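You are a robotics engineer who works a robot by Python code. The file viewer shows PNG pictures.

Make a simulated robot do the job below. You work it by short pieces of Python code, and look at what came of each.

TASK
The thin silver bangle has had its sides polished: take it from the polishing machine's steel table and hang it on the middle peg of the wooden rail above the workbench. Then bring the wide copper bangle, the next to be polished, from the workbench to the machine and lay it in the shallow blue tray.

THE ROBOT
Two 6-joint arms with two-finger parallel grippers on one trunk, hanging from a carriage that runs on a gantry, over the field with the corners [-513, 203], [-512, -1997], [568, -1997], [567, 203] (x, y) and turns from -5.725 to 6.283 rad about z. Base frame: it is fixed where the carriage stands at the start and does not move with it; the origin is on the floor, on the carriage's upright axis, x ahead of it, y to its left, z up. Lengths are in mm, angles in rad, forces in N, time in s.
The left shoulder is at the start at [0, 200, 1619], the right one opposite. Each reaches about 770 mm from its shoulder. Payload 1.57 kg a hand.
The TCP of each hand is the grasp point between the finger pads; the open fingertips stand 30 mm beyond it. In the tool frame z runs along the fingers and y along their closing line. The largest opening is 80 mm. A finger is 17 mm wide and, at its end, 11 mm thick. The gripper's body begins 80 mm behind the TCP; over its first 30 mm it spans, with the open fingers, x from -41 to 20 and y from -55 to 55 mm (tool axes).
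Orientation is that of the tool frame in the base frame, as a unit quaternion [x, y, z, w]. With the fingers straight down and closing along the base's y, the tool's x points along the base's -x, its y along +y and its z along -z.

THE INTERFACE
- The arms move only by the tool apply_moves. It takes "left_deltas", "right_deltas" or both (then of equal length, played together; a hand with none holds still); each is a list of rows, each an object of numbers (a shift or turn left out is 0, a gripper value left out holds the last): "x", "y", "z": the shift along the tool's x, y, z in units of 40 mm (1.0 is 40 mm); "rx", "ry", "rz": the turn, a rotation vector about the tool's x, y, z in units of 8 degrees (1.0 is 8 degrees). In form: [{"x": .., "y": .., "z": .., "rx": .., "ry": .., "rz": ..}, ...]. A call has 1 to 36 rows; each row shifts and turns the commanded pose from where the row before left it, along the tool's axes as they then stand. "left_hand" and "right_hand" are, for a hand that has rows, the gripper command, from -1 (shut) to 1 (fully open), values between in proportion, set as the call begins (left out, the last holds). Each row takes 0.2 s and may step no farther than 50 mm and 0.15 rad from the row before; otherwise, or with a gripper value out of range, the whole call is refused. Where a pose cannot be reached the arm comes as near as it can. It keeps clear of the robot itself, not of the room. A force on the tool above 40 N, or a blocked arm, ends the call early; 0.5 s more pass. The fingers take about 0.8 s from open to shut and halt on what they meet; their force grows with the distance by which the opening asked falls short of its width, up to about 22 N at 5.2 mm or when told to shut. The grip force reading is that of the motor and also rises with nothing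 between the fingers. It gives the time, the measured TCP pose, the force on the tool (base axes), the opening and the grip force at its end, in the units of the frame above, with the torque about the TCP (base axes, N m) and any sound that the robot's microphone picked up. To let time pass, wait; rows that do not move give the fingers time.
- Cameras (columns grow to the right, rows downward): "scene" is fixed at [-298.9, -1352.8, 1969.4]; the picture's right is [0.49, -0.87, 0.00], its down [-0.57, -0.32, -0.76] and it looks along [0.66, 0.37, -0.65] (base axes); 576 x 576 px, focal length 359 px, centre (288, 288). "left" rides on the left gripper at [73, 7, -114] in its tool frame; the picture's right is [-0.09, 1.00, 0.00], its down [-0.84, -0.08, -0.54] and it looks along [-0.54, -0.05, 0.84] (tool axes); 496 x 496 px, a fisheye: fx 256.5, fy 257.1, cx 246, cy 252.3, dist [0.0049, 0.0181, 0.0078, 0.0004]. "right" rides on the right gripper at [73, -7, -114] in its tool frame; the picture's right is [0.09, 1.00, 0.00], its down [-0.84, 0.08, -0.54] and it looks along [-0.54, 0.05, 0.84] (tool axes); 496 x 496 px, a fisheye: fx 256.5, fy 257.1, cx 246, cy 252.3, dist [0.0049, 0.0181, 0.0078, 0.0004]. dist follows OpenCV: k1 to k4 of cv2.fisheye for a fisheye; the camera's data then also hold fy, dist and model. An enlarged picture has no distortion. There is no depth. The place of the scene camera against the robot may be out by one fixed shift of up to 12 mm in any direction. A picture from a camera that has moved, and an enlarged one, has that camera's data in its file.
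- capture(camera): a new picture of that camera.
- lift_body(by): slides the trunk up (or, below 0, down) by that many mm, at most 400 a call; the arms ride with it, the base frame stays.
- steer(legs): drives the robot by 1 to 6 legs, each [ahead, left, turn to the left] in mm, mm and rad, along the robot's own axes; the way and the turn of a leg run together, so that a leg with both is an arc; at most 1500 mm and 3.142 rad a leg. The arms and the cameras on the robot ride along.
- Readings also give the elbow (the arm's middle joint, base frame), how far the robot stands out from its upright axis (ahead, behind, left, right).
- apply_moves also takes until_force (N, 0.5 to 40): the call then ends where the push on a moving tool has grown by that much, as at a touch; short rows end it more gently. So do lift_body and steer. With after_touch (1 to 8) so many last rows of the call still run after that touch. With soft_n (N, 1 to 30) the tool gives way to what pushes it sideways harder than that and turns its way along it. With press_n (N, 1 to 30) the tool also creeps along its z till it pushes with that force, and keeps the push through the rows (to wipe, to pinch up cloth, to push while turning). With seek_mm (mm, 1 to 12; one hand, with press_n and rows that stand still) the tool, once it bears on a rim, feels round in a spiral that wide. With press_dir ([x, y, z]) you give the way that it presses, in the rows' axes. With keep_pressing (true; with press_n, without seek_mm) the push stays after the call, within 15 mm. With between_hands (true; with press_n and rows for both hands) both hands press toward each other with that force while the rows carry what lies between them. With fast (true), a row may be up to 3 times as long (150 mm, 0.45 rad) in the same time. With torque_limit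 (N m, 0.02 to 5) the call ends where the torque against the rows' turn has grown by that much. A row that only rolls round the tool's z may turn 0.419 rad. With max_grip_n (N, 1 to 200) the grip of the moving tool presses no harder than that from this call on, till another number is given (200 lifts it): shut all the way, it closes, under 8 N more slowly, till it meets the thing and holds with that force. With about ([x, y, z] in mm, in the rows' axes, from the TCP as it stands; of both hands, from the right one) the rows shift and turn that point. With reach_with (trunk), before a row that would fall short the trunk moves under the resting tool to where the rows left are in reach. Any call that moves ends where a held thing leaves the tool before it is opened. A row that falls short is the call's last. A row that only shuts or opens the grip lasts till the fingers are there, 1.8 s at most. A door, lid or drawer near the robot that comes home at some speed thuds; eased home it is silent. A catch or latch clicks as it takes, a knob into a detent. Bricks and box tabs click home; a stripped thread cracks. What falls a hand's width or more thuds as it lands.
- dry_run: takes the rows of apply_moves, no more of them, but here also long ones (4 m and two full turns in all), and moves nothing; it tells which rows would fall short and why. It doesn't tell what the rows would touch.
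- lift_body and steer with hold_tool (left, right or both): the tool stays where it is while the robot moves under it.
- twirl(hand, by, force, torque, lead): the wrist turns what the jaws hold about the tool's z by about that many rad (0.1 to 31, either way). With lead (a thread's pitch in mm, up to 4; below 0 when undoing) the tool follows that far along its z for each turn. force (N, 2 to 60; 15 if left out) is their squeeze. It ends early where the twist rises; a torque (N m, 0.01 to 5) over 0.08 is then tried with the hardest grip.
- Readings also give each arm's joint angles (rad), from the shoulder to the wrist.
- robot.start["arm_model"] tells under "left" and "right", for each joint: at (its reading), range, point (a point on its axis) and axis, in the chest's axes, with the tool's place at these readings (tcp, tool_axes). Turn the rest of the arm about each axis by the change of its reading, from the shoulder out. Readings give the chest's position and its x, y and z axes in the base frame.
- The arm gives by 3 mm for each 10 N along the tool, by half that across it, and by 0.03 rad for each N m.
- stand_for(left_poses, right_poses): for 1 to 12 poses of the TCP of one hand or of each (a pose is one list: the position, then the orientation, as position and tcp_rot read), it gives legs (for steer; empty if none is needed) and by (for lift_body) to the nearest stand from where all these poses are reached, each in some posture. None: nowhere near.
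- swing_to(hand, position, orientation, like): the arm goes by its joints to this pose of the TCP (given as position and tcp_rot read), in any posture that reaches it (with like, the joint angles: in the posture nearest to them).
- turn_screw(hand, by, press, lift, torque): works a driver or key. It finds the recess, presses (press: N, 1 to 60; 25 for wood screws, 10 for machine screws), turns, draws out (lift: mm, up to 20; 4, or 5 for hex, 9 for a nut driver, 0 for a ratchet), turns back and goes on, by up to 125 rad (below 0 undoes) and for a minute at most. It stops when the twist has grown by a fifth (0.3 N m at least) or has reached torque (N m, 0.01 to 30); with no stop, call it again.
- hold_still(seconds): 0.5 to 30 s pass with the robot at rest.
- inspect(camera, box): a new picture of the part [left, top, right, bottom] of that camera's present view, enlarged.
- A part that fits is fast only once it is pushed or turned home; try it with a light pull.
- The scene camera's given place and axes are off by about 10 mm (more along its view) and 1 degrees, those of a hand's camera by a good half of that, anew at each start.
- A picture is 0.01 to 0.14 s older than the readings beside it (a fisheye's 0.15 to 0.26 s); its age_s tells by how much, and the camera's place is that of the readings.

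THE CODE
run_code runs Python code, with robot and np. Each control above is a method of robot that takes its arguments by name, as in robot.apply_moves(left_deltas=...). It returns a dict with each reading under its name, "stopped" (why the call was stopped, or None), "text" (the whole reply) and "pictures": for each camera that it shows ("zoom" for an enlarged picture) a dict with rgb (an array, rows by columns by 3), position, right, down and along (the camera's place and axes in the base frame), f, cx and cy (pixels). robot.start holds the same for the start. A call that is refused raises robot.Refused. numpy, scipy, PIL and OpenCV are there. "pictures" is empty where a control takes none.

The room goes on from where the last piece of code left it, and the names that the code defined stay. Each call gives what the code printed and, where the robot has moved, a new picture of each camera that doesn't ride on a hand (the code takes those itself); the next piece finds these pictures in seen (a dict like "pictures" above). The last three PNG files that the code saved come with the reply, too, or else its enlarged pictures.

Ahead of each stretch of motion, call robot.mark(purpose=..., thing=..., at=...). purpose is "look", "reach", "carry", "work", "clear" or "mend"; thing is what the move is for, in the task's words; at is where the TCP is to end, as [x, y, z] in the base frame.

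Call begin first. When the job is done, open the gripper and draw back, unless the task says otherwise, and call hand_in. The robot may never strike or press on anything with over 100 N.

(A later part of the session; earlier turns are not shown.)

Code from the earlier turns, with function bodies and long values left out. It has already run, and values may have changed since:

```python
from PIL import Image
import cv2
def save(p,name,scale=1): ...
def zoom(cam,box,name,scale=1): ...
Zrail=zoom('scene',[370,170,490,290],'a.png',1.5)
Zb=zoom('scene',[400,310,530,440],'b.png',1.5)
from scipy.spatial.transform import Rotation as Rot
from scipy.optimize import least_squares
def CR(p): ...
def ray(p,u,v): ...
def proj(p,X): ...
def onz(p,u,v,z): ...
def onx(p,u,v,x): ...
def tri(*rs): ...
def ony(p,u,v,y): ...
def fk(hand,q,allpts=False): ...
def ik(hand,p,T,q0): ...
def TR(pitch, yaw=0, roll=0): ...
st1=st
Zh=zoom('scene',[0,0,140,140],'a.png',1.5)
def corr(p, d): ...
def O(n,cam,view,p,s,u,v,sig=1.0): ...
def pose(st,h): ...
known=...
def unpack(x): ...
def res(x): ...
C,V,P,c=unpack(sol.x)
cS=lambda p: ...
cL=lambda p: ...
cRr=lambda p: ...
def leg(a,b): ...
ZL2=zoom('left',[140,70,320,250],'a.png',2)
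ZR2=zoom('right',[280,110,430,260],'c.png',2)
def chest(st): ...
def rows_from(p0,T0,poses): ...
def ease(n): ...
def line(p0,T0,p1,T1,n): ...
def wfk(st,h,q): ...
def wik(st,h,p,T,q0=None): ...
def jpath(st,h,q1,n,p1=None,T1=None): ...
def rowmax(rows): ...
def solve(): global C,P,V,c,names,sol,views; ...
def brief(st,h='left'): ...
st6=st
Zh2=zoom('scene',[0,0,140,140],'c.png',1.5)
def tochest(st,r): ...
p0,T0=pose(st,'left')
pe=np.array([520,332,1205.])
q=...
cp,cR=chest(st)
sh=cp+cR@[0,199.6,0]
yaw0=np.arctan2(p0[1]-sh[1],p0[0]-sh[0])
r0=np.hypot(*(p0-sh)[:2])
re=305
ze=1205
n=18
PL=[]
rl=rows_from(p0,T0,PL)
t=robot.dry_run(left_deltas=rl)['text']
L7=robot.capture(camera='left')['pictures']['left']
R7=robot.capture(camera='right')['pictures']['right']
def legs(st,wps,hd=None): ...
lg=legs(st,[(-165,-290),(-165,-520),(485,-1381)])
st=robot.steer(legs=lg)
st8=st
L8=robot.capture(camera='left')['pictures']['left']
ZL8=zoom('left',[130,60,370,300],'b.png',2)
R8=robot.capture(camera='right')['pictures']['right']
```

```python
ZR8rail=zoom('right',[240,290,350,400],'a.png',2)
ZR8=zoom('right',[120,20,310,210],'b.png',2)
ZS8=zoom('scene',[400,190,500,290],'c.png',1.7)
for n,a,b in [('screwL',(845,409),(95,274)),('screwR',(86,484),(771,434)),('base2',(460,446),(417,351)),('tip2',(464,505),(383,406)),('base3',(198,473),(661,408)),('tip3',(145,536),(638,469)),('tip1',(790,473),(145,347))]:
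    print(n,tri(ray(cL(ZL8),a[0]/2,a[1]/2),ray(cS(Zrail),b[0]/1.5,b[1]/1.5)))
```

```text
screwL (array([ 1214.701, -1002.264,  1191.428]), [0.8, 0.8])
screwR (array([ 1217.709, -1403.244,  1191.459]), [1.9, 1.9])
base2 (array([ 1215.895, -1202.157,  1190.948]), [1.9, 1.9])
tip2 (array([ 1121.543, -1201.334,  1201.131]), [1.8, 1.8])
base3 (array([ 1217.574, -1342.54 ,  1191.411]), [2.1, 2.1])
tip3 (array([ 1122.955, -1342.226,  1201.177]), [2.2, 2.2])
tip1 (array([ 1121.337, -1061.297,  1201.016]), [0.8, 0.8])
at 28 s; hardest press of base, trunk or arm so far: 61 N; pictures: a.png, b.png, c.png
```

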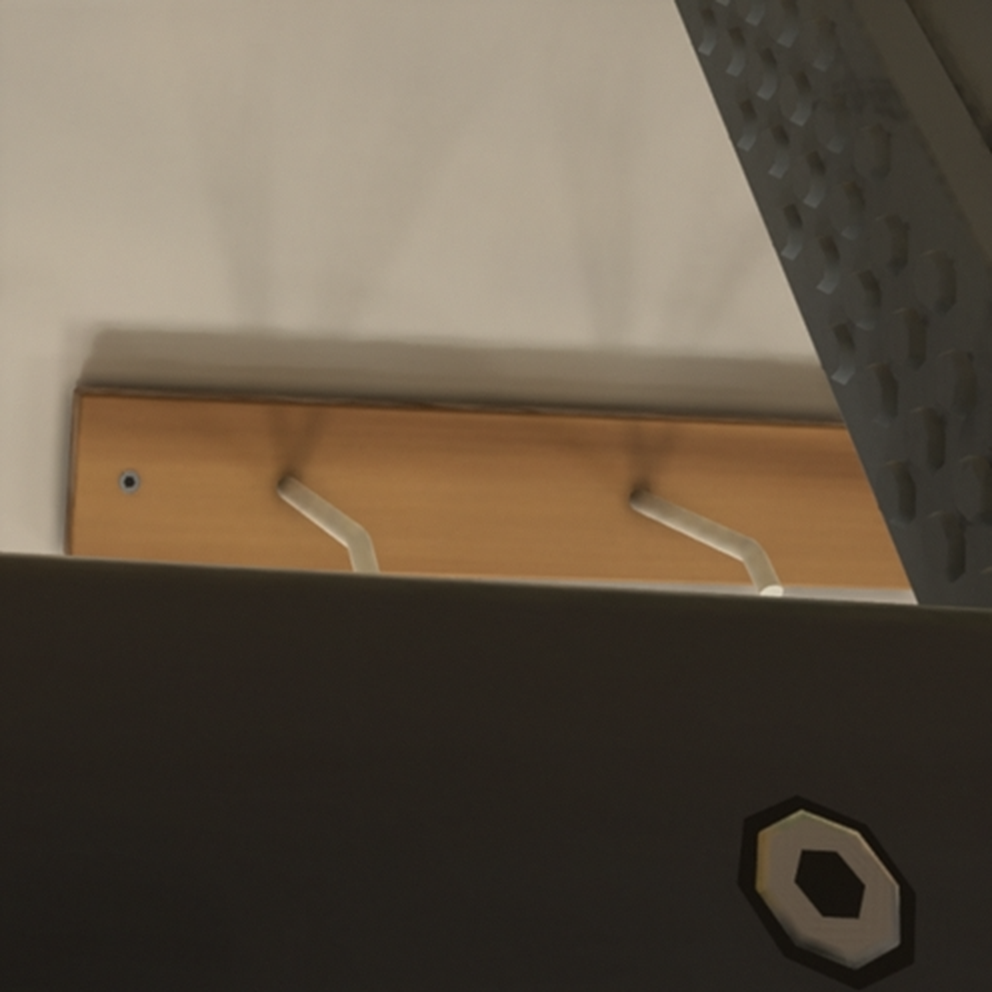

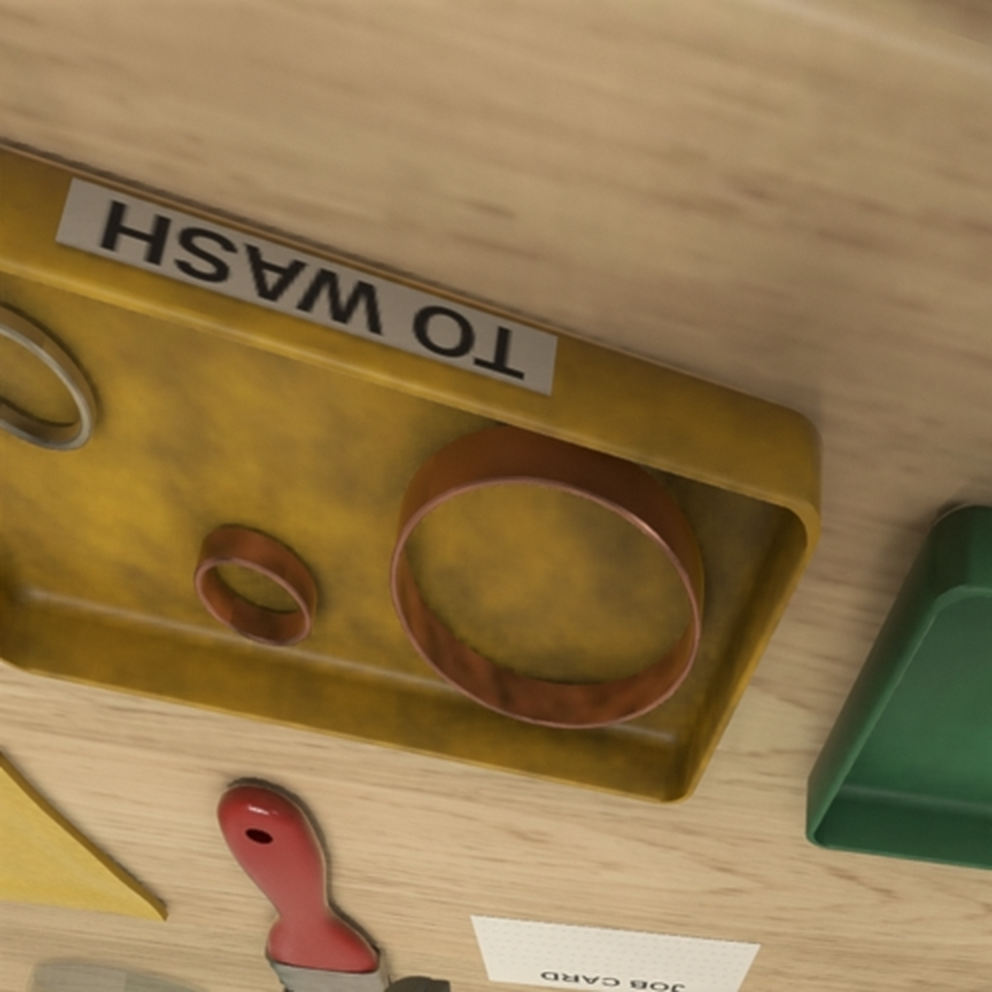

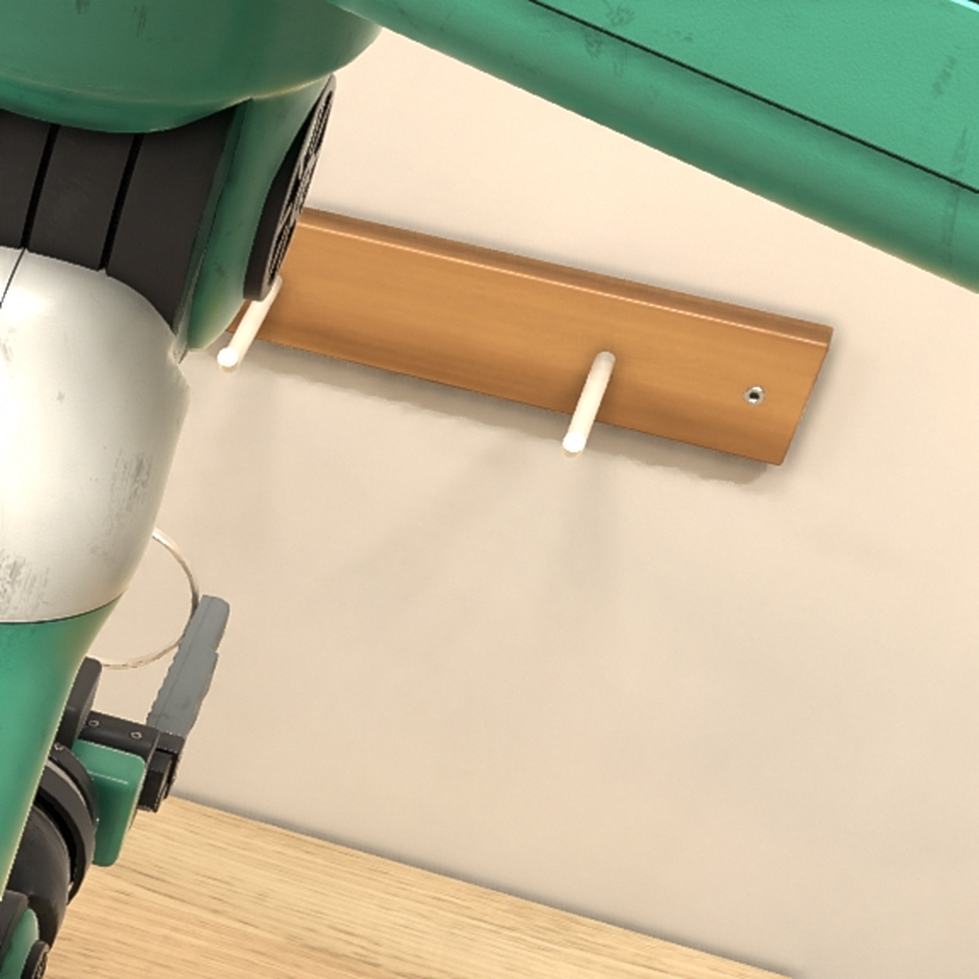

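```python
for n,a,b in [('screwL',(845,409),(95,274)),('screwR',(86,484),(771,434)),('base2',(460,446),(417,351)),('tip2',(464,505),(383,406)),('base3',(198,473),(661,408)),('tip3',(145,536),(638,469)),('tip1',(790,473),(145,347))]:
    O(n,'L','L8',ZL8,2,*a);O(n,'S','S',Zrail,1.5,*b)
for n,a in [('screwR',(129,481)),('base3',(286,486)),('base2',(639,498)),('tip2',(772,593)),('bend2',(752,552)),('bend3',(359,539))]: O(n,'R','R8',ZR8rail,2,*a)
O('bend3','L','L8',ZL8,2,148,506);O('bend2','L','L8',ZL8,2,462,476,2)
for n,a,b in [('cardNR',(471,916),(604,277)),('cardNL',(760,944),(369,210)),('ringC',(253,602),(655,518)),('lblRT',(56,241),(660,623)),('lblLT',(551,395),(509,554))]:
    O(n,'R','R8',ZR8,2,*a);O(n,'S','S',Zb,1.5,*b)
solve()
for n in ['screwL','screwR','base2','bend2','tip2','base3','bend3','tip3','cardNR','cardNL','ringC','lblRT','lblLT']: print(n,P[n])
```

```text
44.239495719580354
338
{'L': array([ 1.625, -2.977, -7.915, -0.004,  0.005, -0.011]), 'R': array([ 1.72 ,  2.807,  0.903,  0.   , -0.012, -0.003]), 'S': array([ 3.737, -6.554,  6.254,  0.009, -0.006, -0.001])}
[467.696 335.517 814.942  32.214]
[1.241 1.224 1.014 0.003 0.002 0.002 1.195 1.071 1.19  0.003 0.002 0.002 4.114 4.83  2.134 0.003 0.002 0.001]
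[0.961 1.179 1.241 0.147]
screwL [1218.418 -997.72  1191.004]
screwR [ 1215.776 -1398.628  1192.64 ]
base2 [ 1217.138 -1198.597  1191.297]
bend2 [ 1135.628 -1198.082  1191.736]
tip2 [ 1122.915 -1198.153  1201.555]
base3 [ 1216.809 -1338.64   1192.281]
bend3 [ 1134.469 -1338.103  1192.11 ]
tip3 [ 1122.069 -1338.465  1202.071]
cardNR [  859.985 -1585.466   902.395]
cardNL [  847.077 -1459.336   902.301]
ringC [  693.086 -1625.682   908.886]
lblRT [  624.527 -1633.011   912.454]
lblLT [  616.935 -1558.933   928.39 ]
at 28 s; hardest press of base, trunk or arm so far: 61 N; pictures: none, as the robot has not moved
```

```python
def shoulder(st,h='left'):
    cp,cR=chest(st);return cp+cR@[0,199.6 if h=='left' else -199.6,0]
def inplane(st,p,pitch,roll=0,h='left'):
    sh=shoulder(st,h);return TR(pitch,np.degrees(np.arctan2(p[1]-sh[1],p[0]-sh[0])),roll)
p0,T0=pose(st,'left');pe=np.array([1060,-1198.5,1196.])
PL=line(p0,T0,pe,inplane(st,pe,90),8)
q=st['left_joint angles']
for p,T in PL:
    q,e=wik(st,'left',p,T,q);print(p,q,round(e,1))
rl=rows_from(p0,T0,PL);t=robot.dry_run(left_deltas=rl)['text'];print(t);assert 'every row' in t
robot.mark(purpose='carry',thing='thin silver bangle',at=[1145,-1198.5,1166])
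st=robot.apply_moves(left_deltas=rl);brief(st);st9=st
L9=robot.capture(camera='left')['pictures']['left'];save(L9,'l.png',2)
ZL9=zoom('left',[160,120,340,300],'b.png',2)
ZS9=zoom('scene',[390,190,490,290],'c.png',1.7)
```

```text
[  895.873 -1200.171  1205.562] [ 0.488 -0.574  0.     2.008  0.075  0.133 -0.077] 0.0
[  916.626 -1199.96   1204.353] [ 0.49  -0.506  0.     1.972  0.078  0.101 -0.08 ] 0.0
[  942.766 -1199.694  1202.83 ] [ 0.491 -0.42   0.     1.919  0.084  0.07  -0.085] 0.0
[  971.6  -1199.4   1201.15] [ 0.492 -0.326  0.     1.849  0.087  0.046 -0.088] 0.0
[ 1000.434 -1199.106  1199.47 ] [ 0.492 -0.232  0.     1.767  0.073  0.034 -0.074] 0.0
[ 1026.574 -1198.84   1197.947] [ 0.493 -0.146  0.     1.683  0.038  0.033 -0.038] 0.0
[ 1047.327 -1198.629  1196.738] [ 0.493 -0.077  0.     1.609  0.008  0.039 -0.008] 0.0
[ 1060.  -1198.5  1196. ] [ 0.493 -0.035  0.     1.56  -0.005  0.046  0.005] 0.0
every row is in reach
{'time_s': 29.9, 'left_position': [1058.6, -1197.7, 1196.4], 'left_tcp_rot': [-0.006, 0.707, 0.006, 0.708], 'left_wrist_force': [-0.2, -0.2, 1.4], 'left_opening': 65.3, 'left_finger_force': 10.5, 'left_joint angles': [0.494, -0.037, 0.0, 1.559, 0.056, 0.049, -0.058], 'chest position': [486.6, -1382.1, 1544.0], 'robot x, y, heading': [486.6, -1381.9, -0.478], 'stands out': [470.0, 177.0, 481.0, 336.0], 'stopped': None}
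   hardest press of base, trunk or arm so far: 61 N
   stops so far: 1
at 30 s; hardest press of base, trunk or arm so far: 61 N; pictures: scene, l.png, b.png, c.png
```

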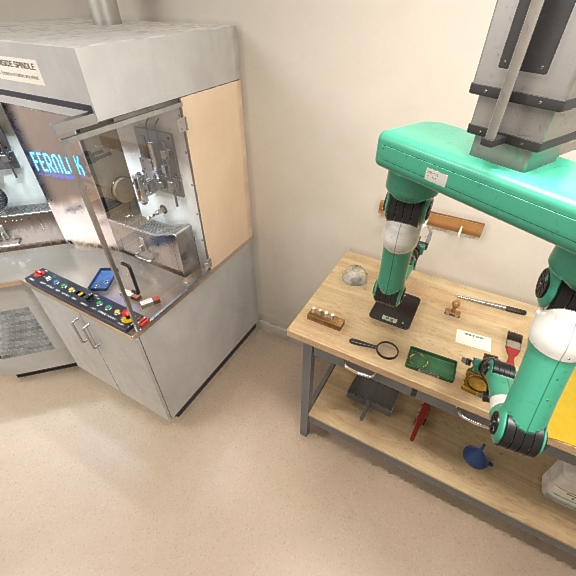

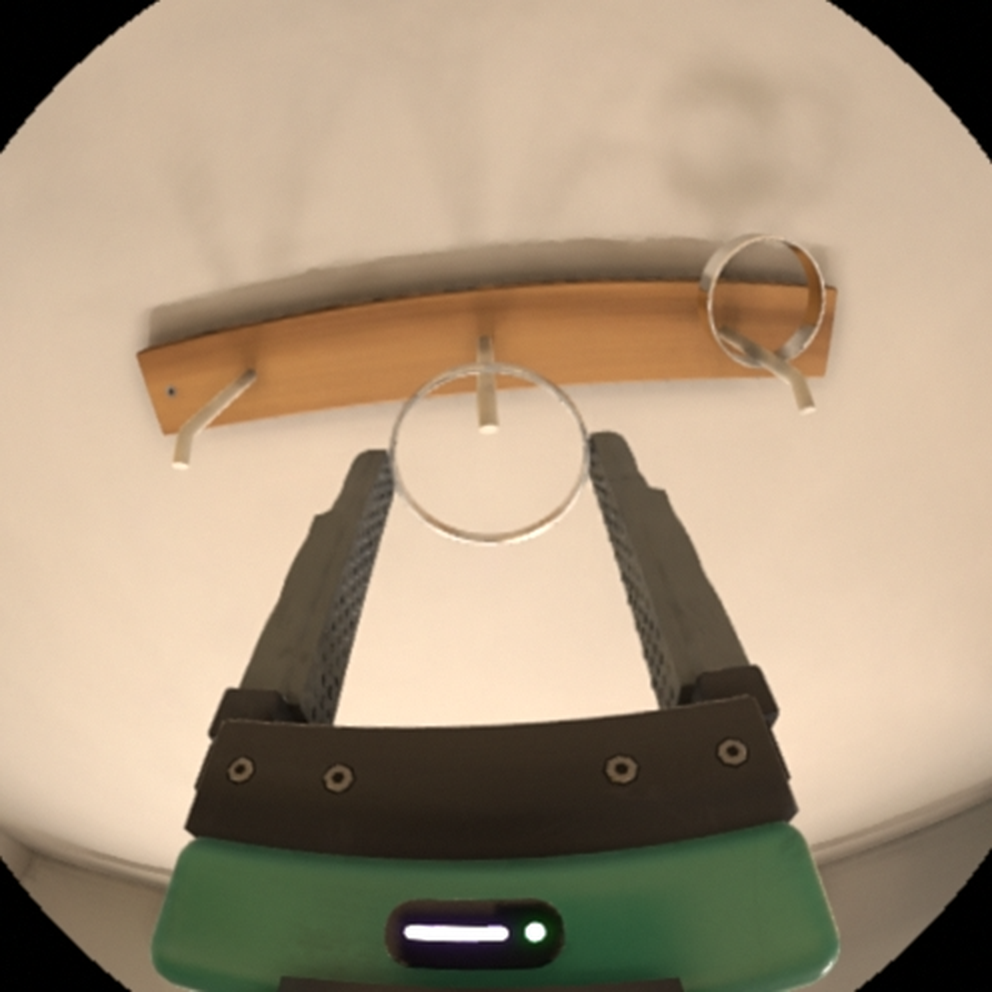

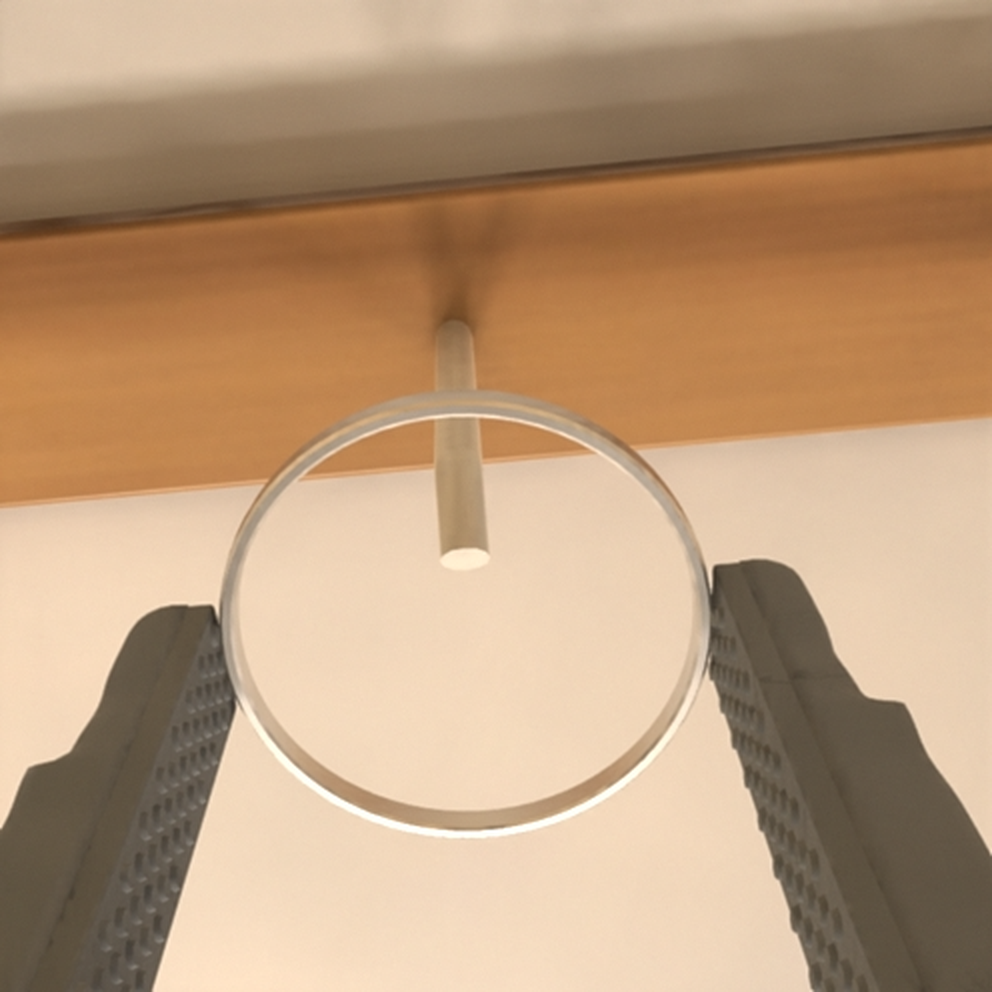

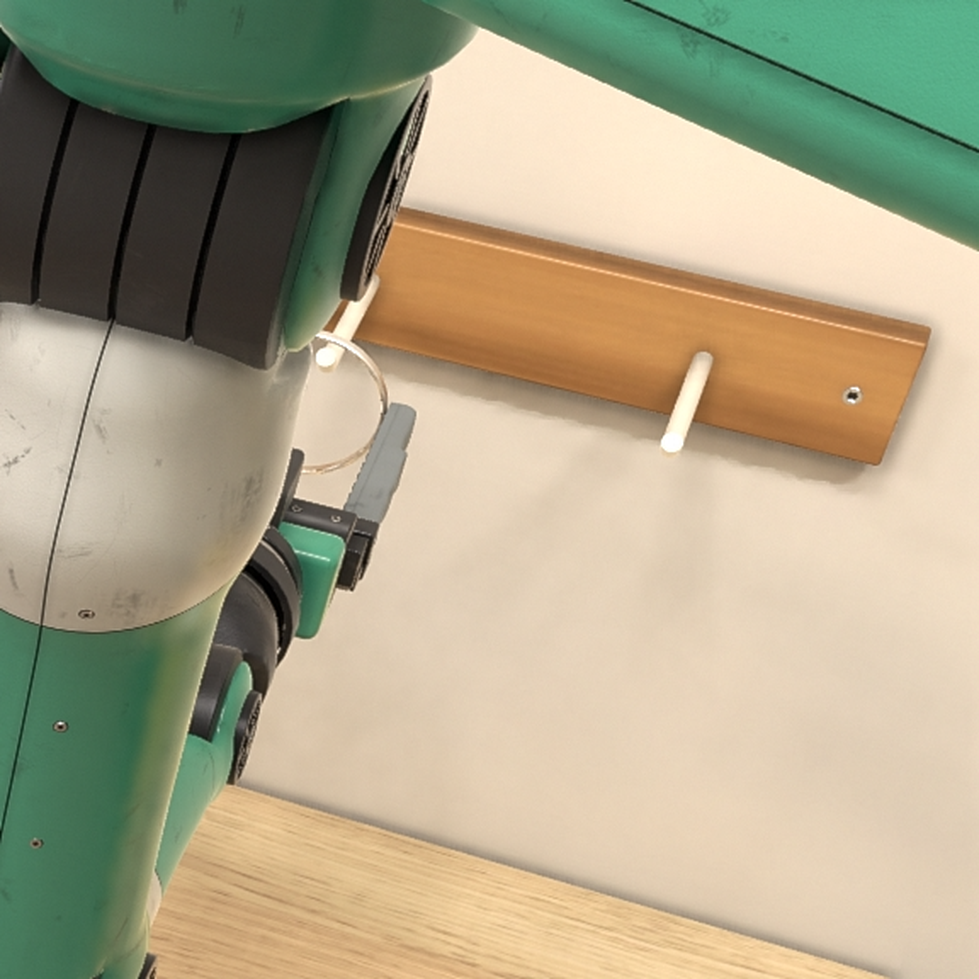

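```python
O('tip2','L','L9',ZL9,2,464,558);O('base2','L','L9',ZL9,2,456,337,2)
for n,u,v in [('screwR',171,392),('tip3',181,466),('tip1',808,410),('base3',250,375),('bend3',188,431)]: O(n,'L','L9',L9,2,u,v,.8)
p,T=pose(st9,'left');known.append((p+T@[0,-39,30],'S','S',ZS9,402/1.7,411/1.7,3))
p8,T8=pose(st8,'left');known.append((p8+T8@[0,-39,30],'S','S',ZS8,214/1.7,604/1.7,3))
solve()
for n in ['screwL','screwR','base2','bend2','tip2','base3','bend3','tip3']: print(n,P[n])
def fitcirc(X):
    s=least_squares(lambda a:np.hypot(X[:,0]-a[0],X[:,1]-a[1])-a[2],[X[:,0].mean(),X[:,1].mean(),30]);return s.x,np.abs(s.fun).max()
def totool(st,pic,uvs,s,z):
    p,T=pose(st,'left');X=[]
    for u,v in uvs:
        o,d=ray(pic,(u+.5)/s-.5,(v+.5)/s-.5);o=T.T@(o-p);d=T.T@d;X.append(o+d*(z-o[2])/d[2])
    return np.array(X)
q9=corr(ZL9,C['L']+V['L9'])
print(fitcirc(totool(st9,q9,[(465,411),(226,620),(706,605),(468,833),(300,470),(640,470),(298,770),(640,768)],2,26)))
print('peg dia',np.linalg.norm(onx(q9,440/2,559/2,P['tip2'][0])-onx(q9,489/2,556/2,P['tip2'][0])))
X=np.array([onx(corr(L9,C['L']+V['L9']),u/2,v/2,1167) for u,v in [(770,237),(709,300),(823,296),(765,368),(730,252),(810,345)]]);print(fitcirc(X[:,1:]))
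```

```text
57.57749569555594
362
{'L': array([ 0.643, -3.474, -8.23 , -0.002,  0.006, -0.009]), 'R': array([ 2.   ,  1.687,  1.248,  0.001, -0.011, -0.003]), 'S': array([ 5.428, -8.299,  9.567,  0.007, -0.008, -0.   ])}
[466.57  335.617 814.509  32.2  ]
[1.084 1.186 0.93  0.003 0.002 0.002 1.073 1.041 1.101 0.002 0.002 0.002 3.442 4.539 1.757 0.003 0.002 0.001]
[0.909 1.02  1.192 0.145]
screwL [1215.22  -997.016 1188.76 ]
screwR [ 1212.705 -1396.274  1190.263]
base2 [ 1213.762 -1196.821  1189.113]
bend2 [ 1132.086 -1196.88   1189.478]
tip2 [ 1120.088 -1196.478  1199.497]
base3 [ 1213.42 -1336.62  1189.86]
bend3 [ 1133.504 -1335.781  1189.923]
tip3 [ 1119.688 -1336.241  1199.944]
(array([ 0.569,  1.345, 32.09 ]), np.float64(0.3531756701366078))
peg dia 7.883637526128357
(array([-1056.268,  1162.358,    33.421]), np.float64(0.9910830370068169))
at 30 s; hardest press of base, trunk or arm so far: 61 N; pictures: none, as the robot has not moved
```

```python
p0,T0=pose(st,'left');pe=np.array([1143.5,-1197.7,1166.]);pc=np.array([1140,-1197.7,1196.])
PL=[((1-s)**2*p0+2*s*(1-s)*pc+s*s*pe,None) for s in ease(9)]
sh=shoulder(st);ang=lambda p:np.arctan2(p[1]-sh[1],p[0]-sh[0])
PL=[(p,Rot.from_euler('z',ang(p)-ang(p0)).as_matrix()@T0) for p,_ in PL]
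rl=rows_from(p0,T0,PL);t=robot.dry_run(left_deltas=rl)['text'];print(t);assert 'every row' in t
robot.mark(purpose='carry',thing='thin silver bangle',at=[1143.5,-1197.7,1163])
st=robot.apply_moves(left_deltas=rl);brief(st);assert st['stopped'] is None
ZL10=zoom('left',[160,150,340,330],'a.png',2);st10=st
st=robot.apply_moves(left_deltas=[{'x':0.7/40}]*8,until_force=2);brief(st)
ZL11=zoom('left',[160,150,340,330],'b.png',2)
ZS11=zoom('scene',[390,190,490,290],'c.png',1.7)
```

```text
every row is in reach
{'time_s': 32.2, 'left_position': [1144.4, -1198.1, 1166.0], 'left_tcp_rot': [-0.006, 0.707, 0.006, 0.707], 'left_wrist_force': [0.0, -0.4, 0.7], 'left_opening': 65.3, 'left_finger_force': 10.5, 'left_joint angles': [0.489, 0.321, 0.0, 0.948, 0.023, 0.304, -0.023], 'chest position': [486.6, -1382.1, 1544.0], 'robot x, y, heading': [486.6, -1381.9, -0.478], 'stands out': [547.0, 177.0, 520.0, 336.0], 'stopped': None}
   hardest press of base, trunk or arm so far: 61 N
   stops so far: 1
{'time_s': 33.9, 'left_position': [1145.5, -1198.5, 1164.7], 'left_tcp_rot': [-0.005, 0.707, 0.006, 0.708], 'left_wrist_force': [-0.4, -0.2, 1.6], 'left_opening': 65.3, 'left_finger_force': 10.5, 'left_joint angles': [0.489, 0.325, 0.0, 0.934, 0.023, 0.314, -0.023], 'chest position': [486.6, -1382.1, 1544.0], 'robot x, y, heading': [486.6, -1381.9, -0.478], 'stands out': [547.0, 177.0, 520.0, 336.0], 'stopped': "stopped in row 6 (left hand): the force on the tool changed by as much as was asked; the commanded pose now lies on the row's line, as far along as the tool got"}
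   hardest press of base, trunk or arm so far: 61 N
   stops so far: 1
   stopped in row 6 (left hand): the force on the tool changed by as much as was asked; the commanded pose now lies on the row's line, as far along as the tool got
at 34 s; hardest press of base, trunk or arm so far: 61 N; pictures: scene, a.png, b.png, c.png
```

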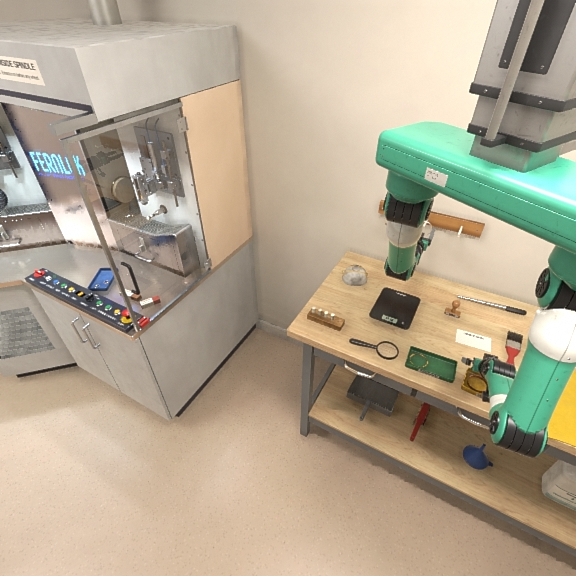

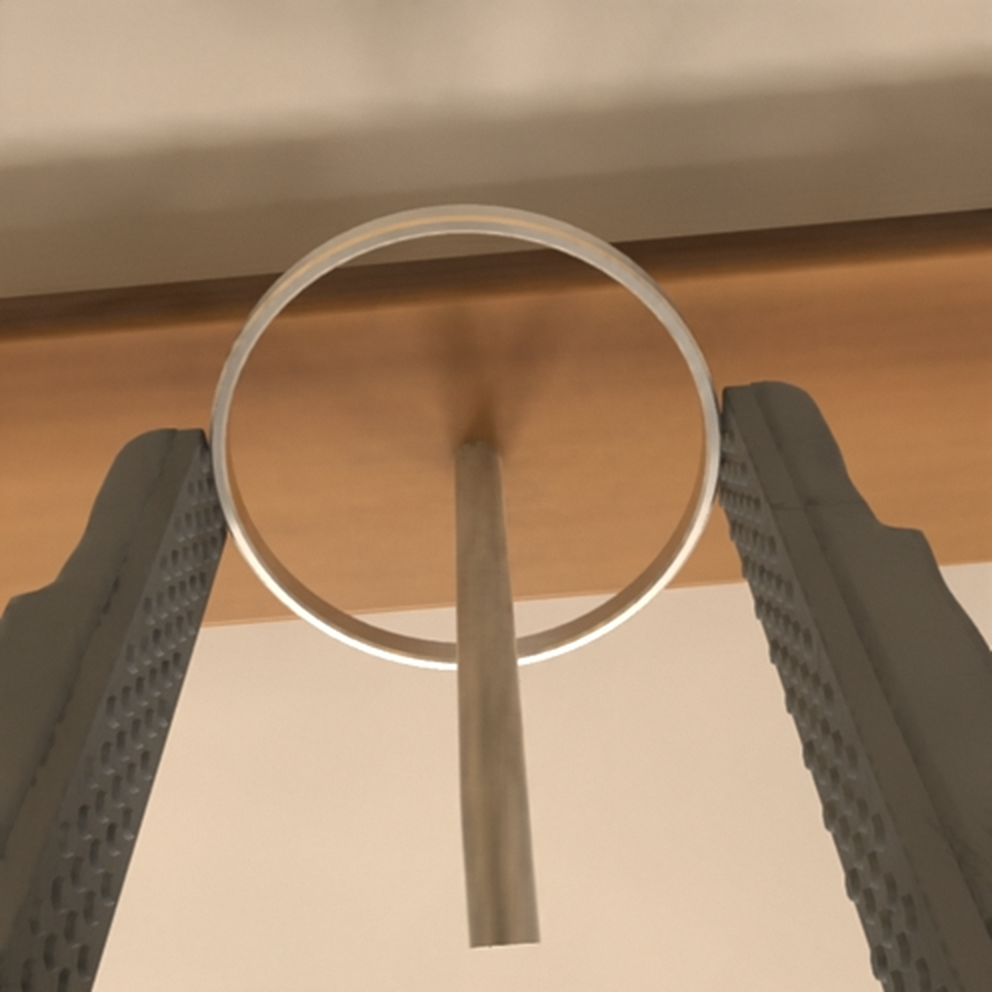

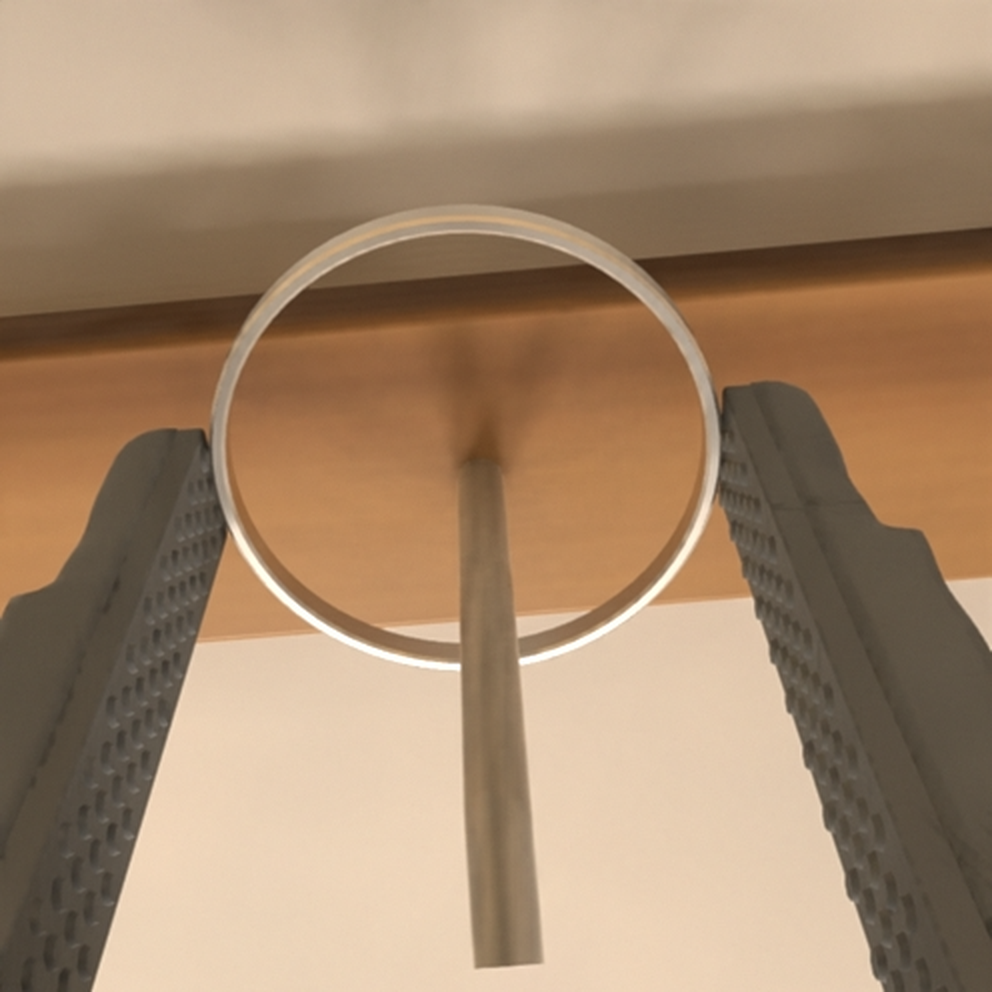

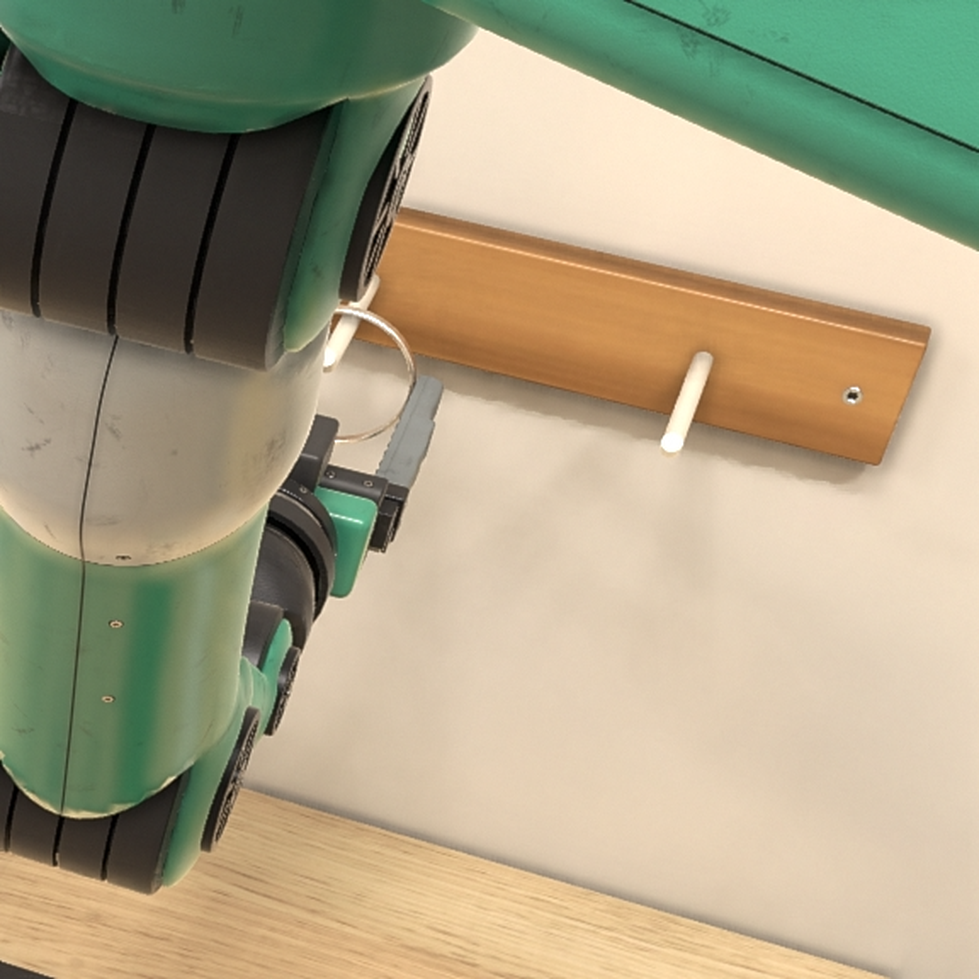

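```python
robot.mark(purpose='clear',thing='thin silver bangle',at=[1080,-1199,1163])
st=robot.apply_moves(left_deltas=[{}],left_hand=1);brief(st)
ZL12=zoom('left',[160,150,340,330],'a.png',1.5)
def ortho(p,z,xr,yr,res=0.25):
    # picture up = +x, picture left = +y
    xs=np.arange(xr[1],xr[0],-res);ys=np.arange(yr[1],yr[0],-res);Y,X=np.meshgrid(ys,xs)
    uv=proj(p,np.c_[X.ravel(),Y.ravel(),np.full(X.size,z)]).astype(np.float32).reshape(*X.shape,2)
    im=cv2.remap(np.ascontiguousarray(p['rgb']),uv[...,0],uv[...,1],cv2.INTER_CUBIC)
    for x in range(int(np.ceil(xr[0]/20)*20),int(xr[1]),20):
        r=int((xr[1]-x)/res);im[r,::3]=255;cv2.putText(im,str(x),(0,r-2),0,.4,(0,0,255))
    for y in range(int(np.ceil(yr[0]/20)*20),int(yr[1]),20):
        k=int((yr[1]-y)/res);im[::3,min(k,im.shape[1]-1)]=255;cv2.putText(im,str(y),(k+2,10),0,.4,(0,0,255))
    return im
qR8=corr(ZR8,C['R']+V['R8'])
cc=[(qR8,2,[(393,578),(505,480),(698,620),(590,726),(440,497),(640,523),(450,680),(665,698)]),(cS(Zb),1.5,[(495,434),(586,498),(540,538),(450,470),(555,453),(480,520)])]
def fitc3(cc,x0):
    f=lambda a:[np.linalg.norm(onz(q,(u+.5)/s-.5,(v+.5)/s-.5,a[2])[:2]-a[:2])-a[3] for q,s,uv in cc for u,v in uv]
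    s=least_squares(f,x0);return s.x,np.abs(s.fun).max()
cu,e=fitc3(cc,[668,-1560,914,33]);print(cu,e)
for n,a,b in [('FL',(812,520),(407,512)),('BL',(686,798),(455,384))]:
    print(n,tri(ray(qR8,a[0]/2,a[1]/2),ray(cS(Zb),b[0]/1.5,b[1]/1.5)))
ims=[]
for p in (corr(R8,C['R']+V['R8']),cS(Zb)):
    im=ortho(p,925,(601,735),(-1730,-1490));cv2.circle(im,(int((-1490-cu[1])*4),int((735-cu[0])*4)),int((cu[3]+.8)*4),(255,0,0),1);ims.append(im)
Image.fromarray(np.vstack(ims)).save('b.png')
qL2=corr(ZL2,C['L']+V['L2']);qR2=corr(ZR2,C['R']+V['R2'])
for n,a,b in [('NL',(195,187),(360,244)),('NR',(133,545),(70,590)),('FR',(695,729),(495,918)),('FL',(878,510),(786,688))]:
    print(n,tri(ray(qL2,a[0]/2,a[1]/2),ray(qR2,b[0]/2,b[1]/2)))
print(P['ringS'],P['ringG'],P['ringC'])
Image.fromarray(ortho(qR2,832,(381,610),(70,290))).save('c.png')
```

```text
{'time_s': 34.5, 'left_position': [1145.5, -1198.5, 1164.5], 'left_tcp_rot': [-0.006, 0.707, 0.007, 0.707], 'left_wrist_force': [0.7, 0.8, -0.1], 'left_opening': 80.0, 'left_finger_force': 0.1, 'left_joint angles': [0.489, 0.325, 0.0, 0.934, 0.023, 0.314, -0.023], 'chest position': [486.6, -1382.1, 1544.0], 'robot x, y, heading': [486.6, -1381.9, -0.478], 'stands out': [551.0, 177.0, 527.0, 336.0], 'stopped': None}
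   hardest press of base, trunk or arm so far: 61 N
   stops so far: 1
[  670.733 -1556.442   917.078    32.474] 2.617837142196173
FL (array([  631.906, -1510.501,   914.951]), [3.8, 3.8])
BL (array([  714.613, -1516.979,   924.316]), [0.6, 0.6])
NL (array([398.662, 175.62 , 834.277]), [0.2, 0.2])
NR (array([444.892,  97.855, 832.462]), [0.8, 0.8])
FR (array([587.284, 182.222, 830.062]), [0.2, 0.2])
FL (array([542.174, 258.286, 831.368]), [0.2, 0.2])
[438.077 161.037 821.352] [484.553 150.644 818.844] [  689.335 -1622.557   910.306]
at 34 s; hardest press of base, trunk or arm so far: 61 N; pictures: scene, a.png, b.png, c.png
```

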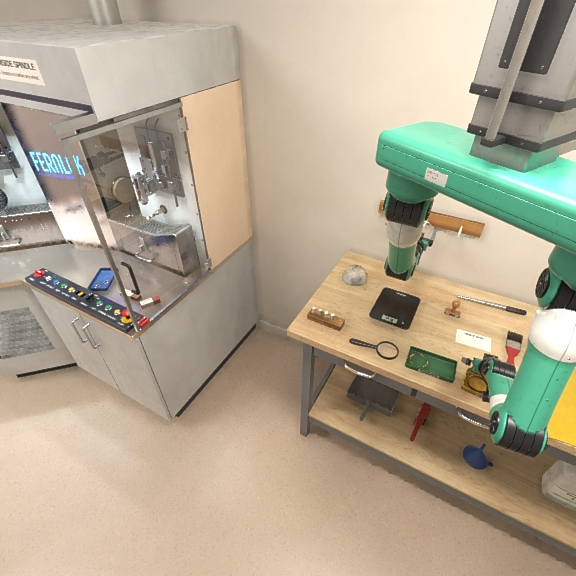

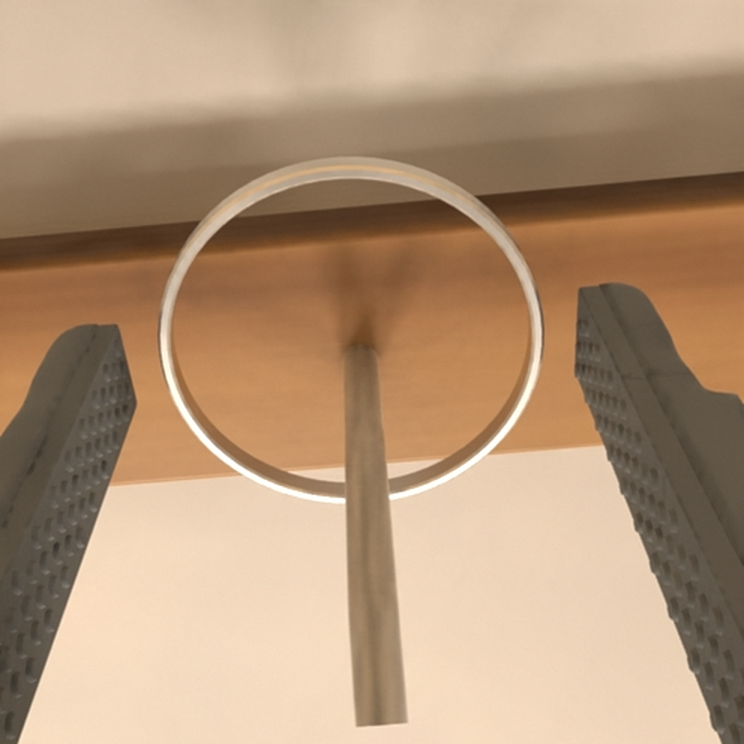

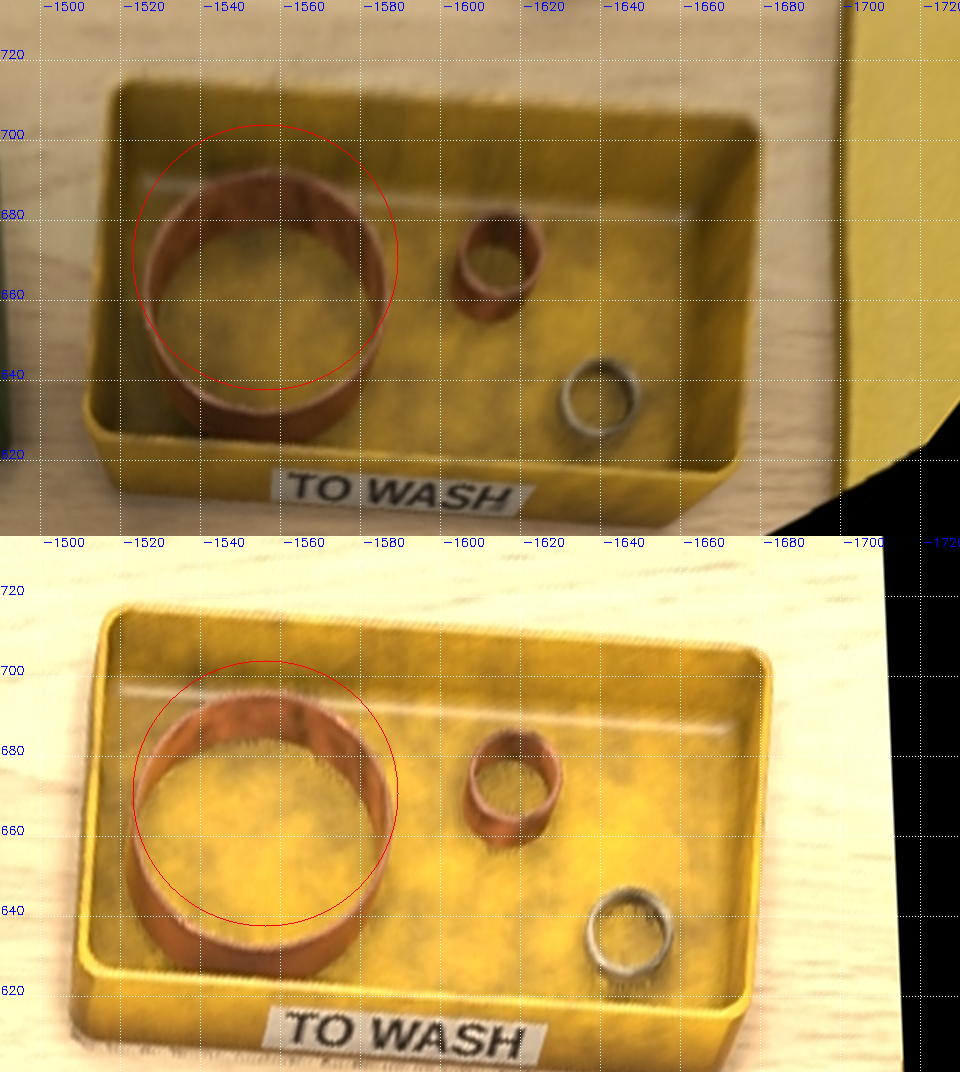

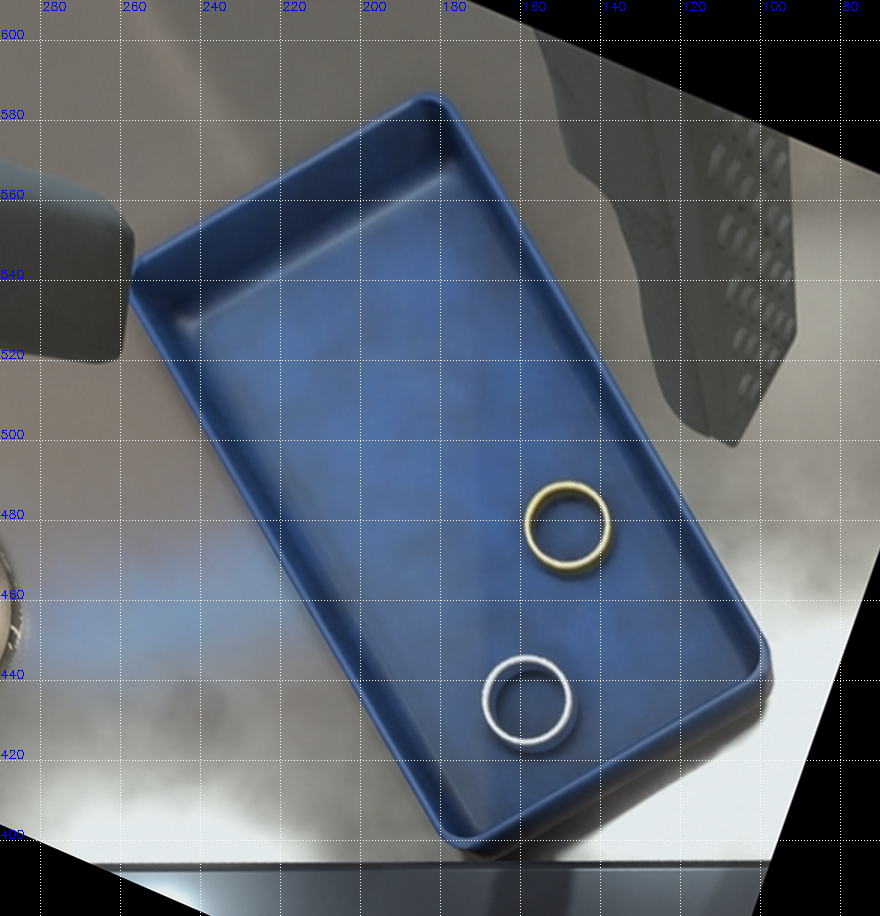

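```python
p0,T0=pose(st,'left');sh=shoulder(st);yaw0=ang(p0);r0=np.hypot(*(p0-sh)[:2])
PL=[]
for s in ease(12):
    u=np.clip((s-0.2)/0.8,0,1)**1.6
    r=r0+(290-r0)*s;yw=yaw0+(-0.42-yaw0)*u
    PL.append((np.array([sh[0]+r*np.cos(yw),sh[1]+r*np.sin(yw),p0[2]]),Rot.from_euler('z',yw-yaw0).as_matrix()@T0))
q=st['left_joint angles']
for p,T in PL:
    q,e=wik(st,'left',p,T,q);print(p,q,round(e,1))
rl=rows_from(p0,T0,PL);print(rowmax(rl));t=robot.dry_run(left_deltas=rl)['text'];print(t);assert 'every row' in t
robot.mark(purpose='clear',thing='thin silver bangle',at=[float(v) for v in PL[-1][0]])
st=robot.apply_moves(left_deltas=rl);brief(st)
L13=robot.capture(camera='left')['pictures']['left'];save(L13,'l.png',2)
ZR13=zoom('right',[260,290,370,400],'a.png',1.5)
ZS13=zoom('scene',[380,180,490,290],'c.png',1.5)
print(shoulder(st,'right'),st['trunk travel left (down, up)'])
```

```text
[ 1133.88  -1198.632  1164.5  ] [ 0.485  0.272  0.     1.021  0.043  0.279 -0.043] 0.0
[ 1116.009 -1198.835  1164.5  ] [ 0.485  0.198  0.     1.129  0.05   0.244 -0.05 ] 0.0
[ 1093.138 -1199.095  1164.5  ] [ 0.485  0.111  0.     1.247  0.059  0.213 -0.059] 0.0
[ 1066.547 -1205.244  1164.5  ] [ 0.472  0.017  0.     1.364  0.069  0.191 -0.069] 0.0
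[ 1037.188 -1219.625  1164.5  ] [ 0.44  -0.082  0.     1.473  0.077  0.18  -0.077] 0.0
[ 1005.731 -1238.52   1164.5  ] [ 0.393 -0.181  0.     1.569  0.081  0.183 -0.081] 0.0
[  972.973 -1259.108  1164.5  ] [ 0.333 -0.277  0.     1.65   0.082  0.199 -0.082] 0.0
[  940.069 -1278.872  1164.5  ] [ 0.266 -0.368  0.     1.714  0.081  0.225 -0.08 ] 0.0
[  908.627 -1295.887  1164.5  ] [ 0.196 -0.449  0.     1.763  0.08   0.258 -0.079] 0.0
[  880.62  -1309.041  1164.5  ] [ 0.13  -0.518  0.     1.796  0.082  0.294 -0.08 ] 0.0
[  858.173 -1318.048  1164.5  ] [ 0.074 -0.571  0.     1.817  0.087  0.325 -0.083] 0.0
[  843.356 -1323.197  1164.5  ] [ 0.034 -0.605  0.     1.829  0.092  0.348 -0.088] 0.0
(np.float64(38.69092650642655), np.float64(0.06713862029347774))
every row is in reach
{'time_s': 37.4, 'left_position': [840.7, -1319.8, 1164.7], 'left_tcp_rot': [0.145, 0.692, -0.147, 0.692], 'left_wrist_force': [0.1, -0.8, -0.8], 'left_opening': 80.0, 'left_finger_force': 0.1, 'left_joint angles': [0.077, -0.614, 0.0, 1.831, -0.037, 0.354, 0.037], 'chest position': [486.6, -1382.1, 1544.0], 'robot x, y, heading': [486.6, -1381.9, -0.478], 'stands out': [319.0, 207.0, 273.0, 336.0], 'stopped': None}
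   hardest press of base, trunk or arm so far: 61 N
   stops so far: 1
[  394.64  -1559.254  1544.   ] [-544.0, 92.0]
at 37 s; hardest press of base, trunk or arm so far: 61 N; pictures: scene, l.png, a.png, c.png
```

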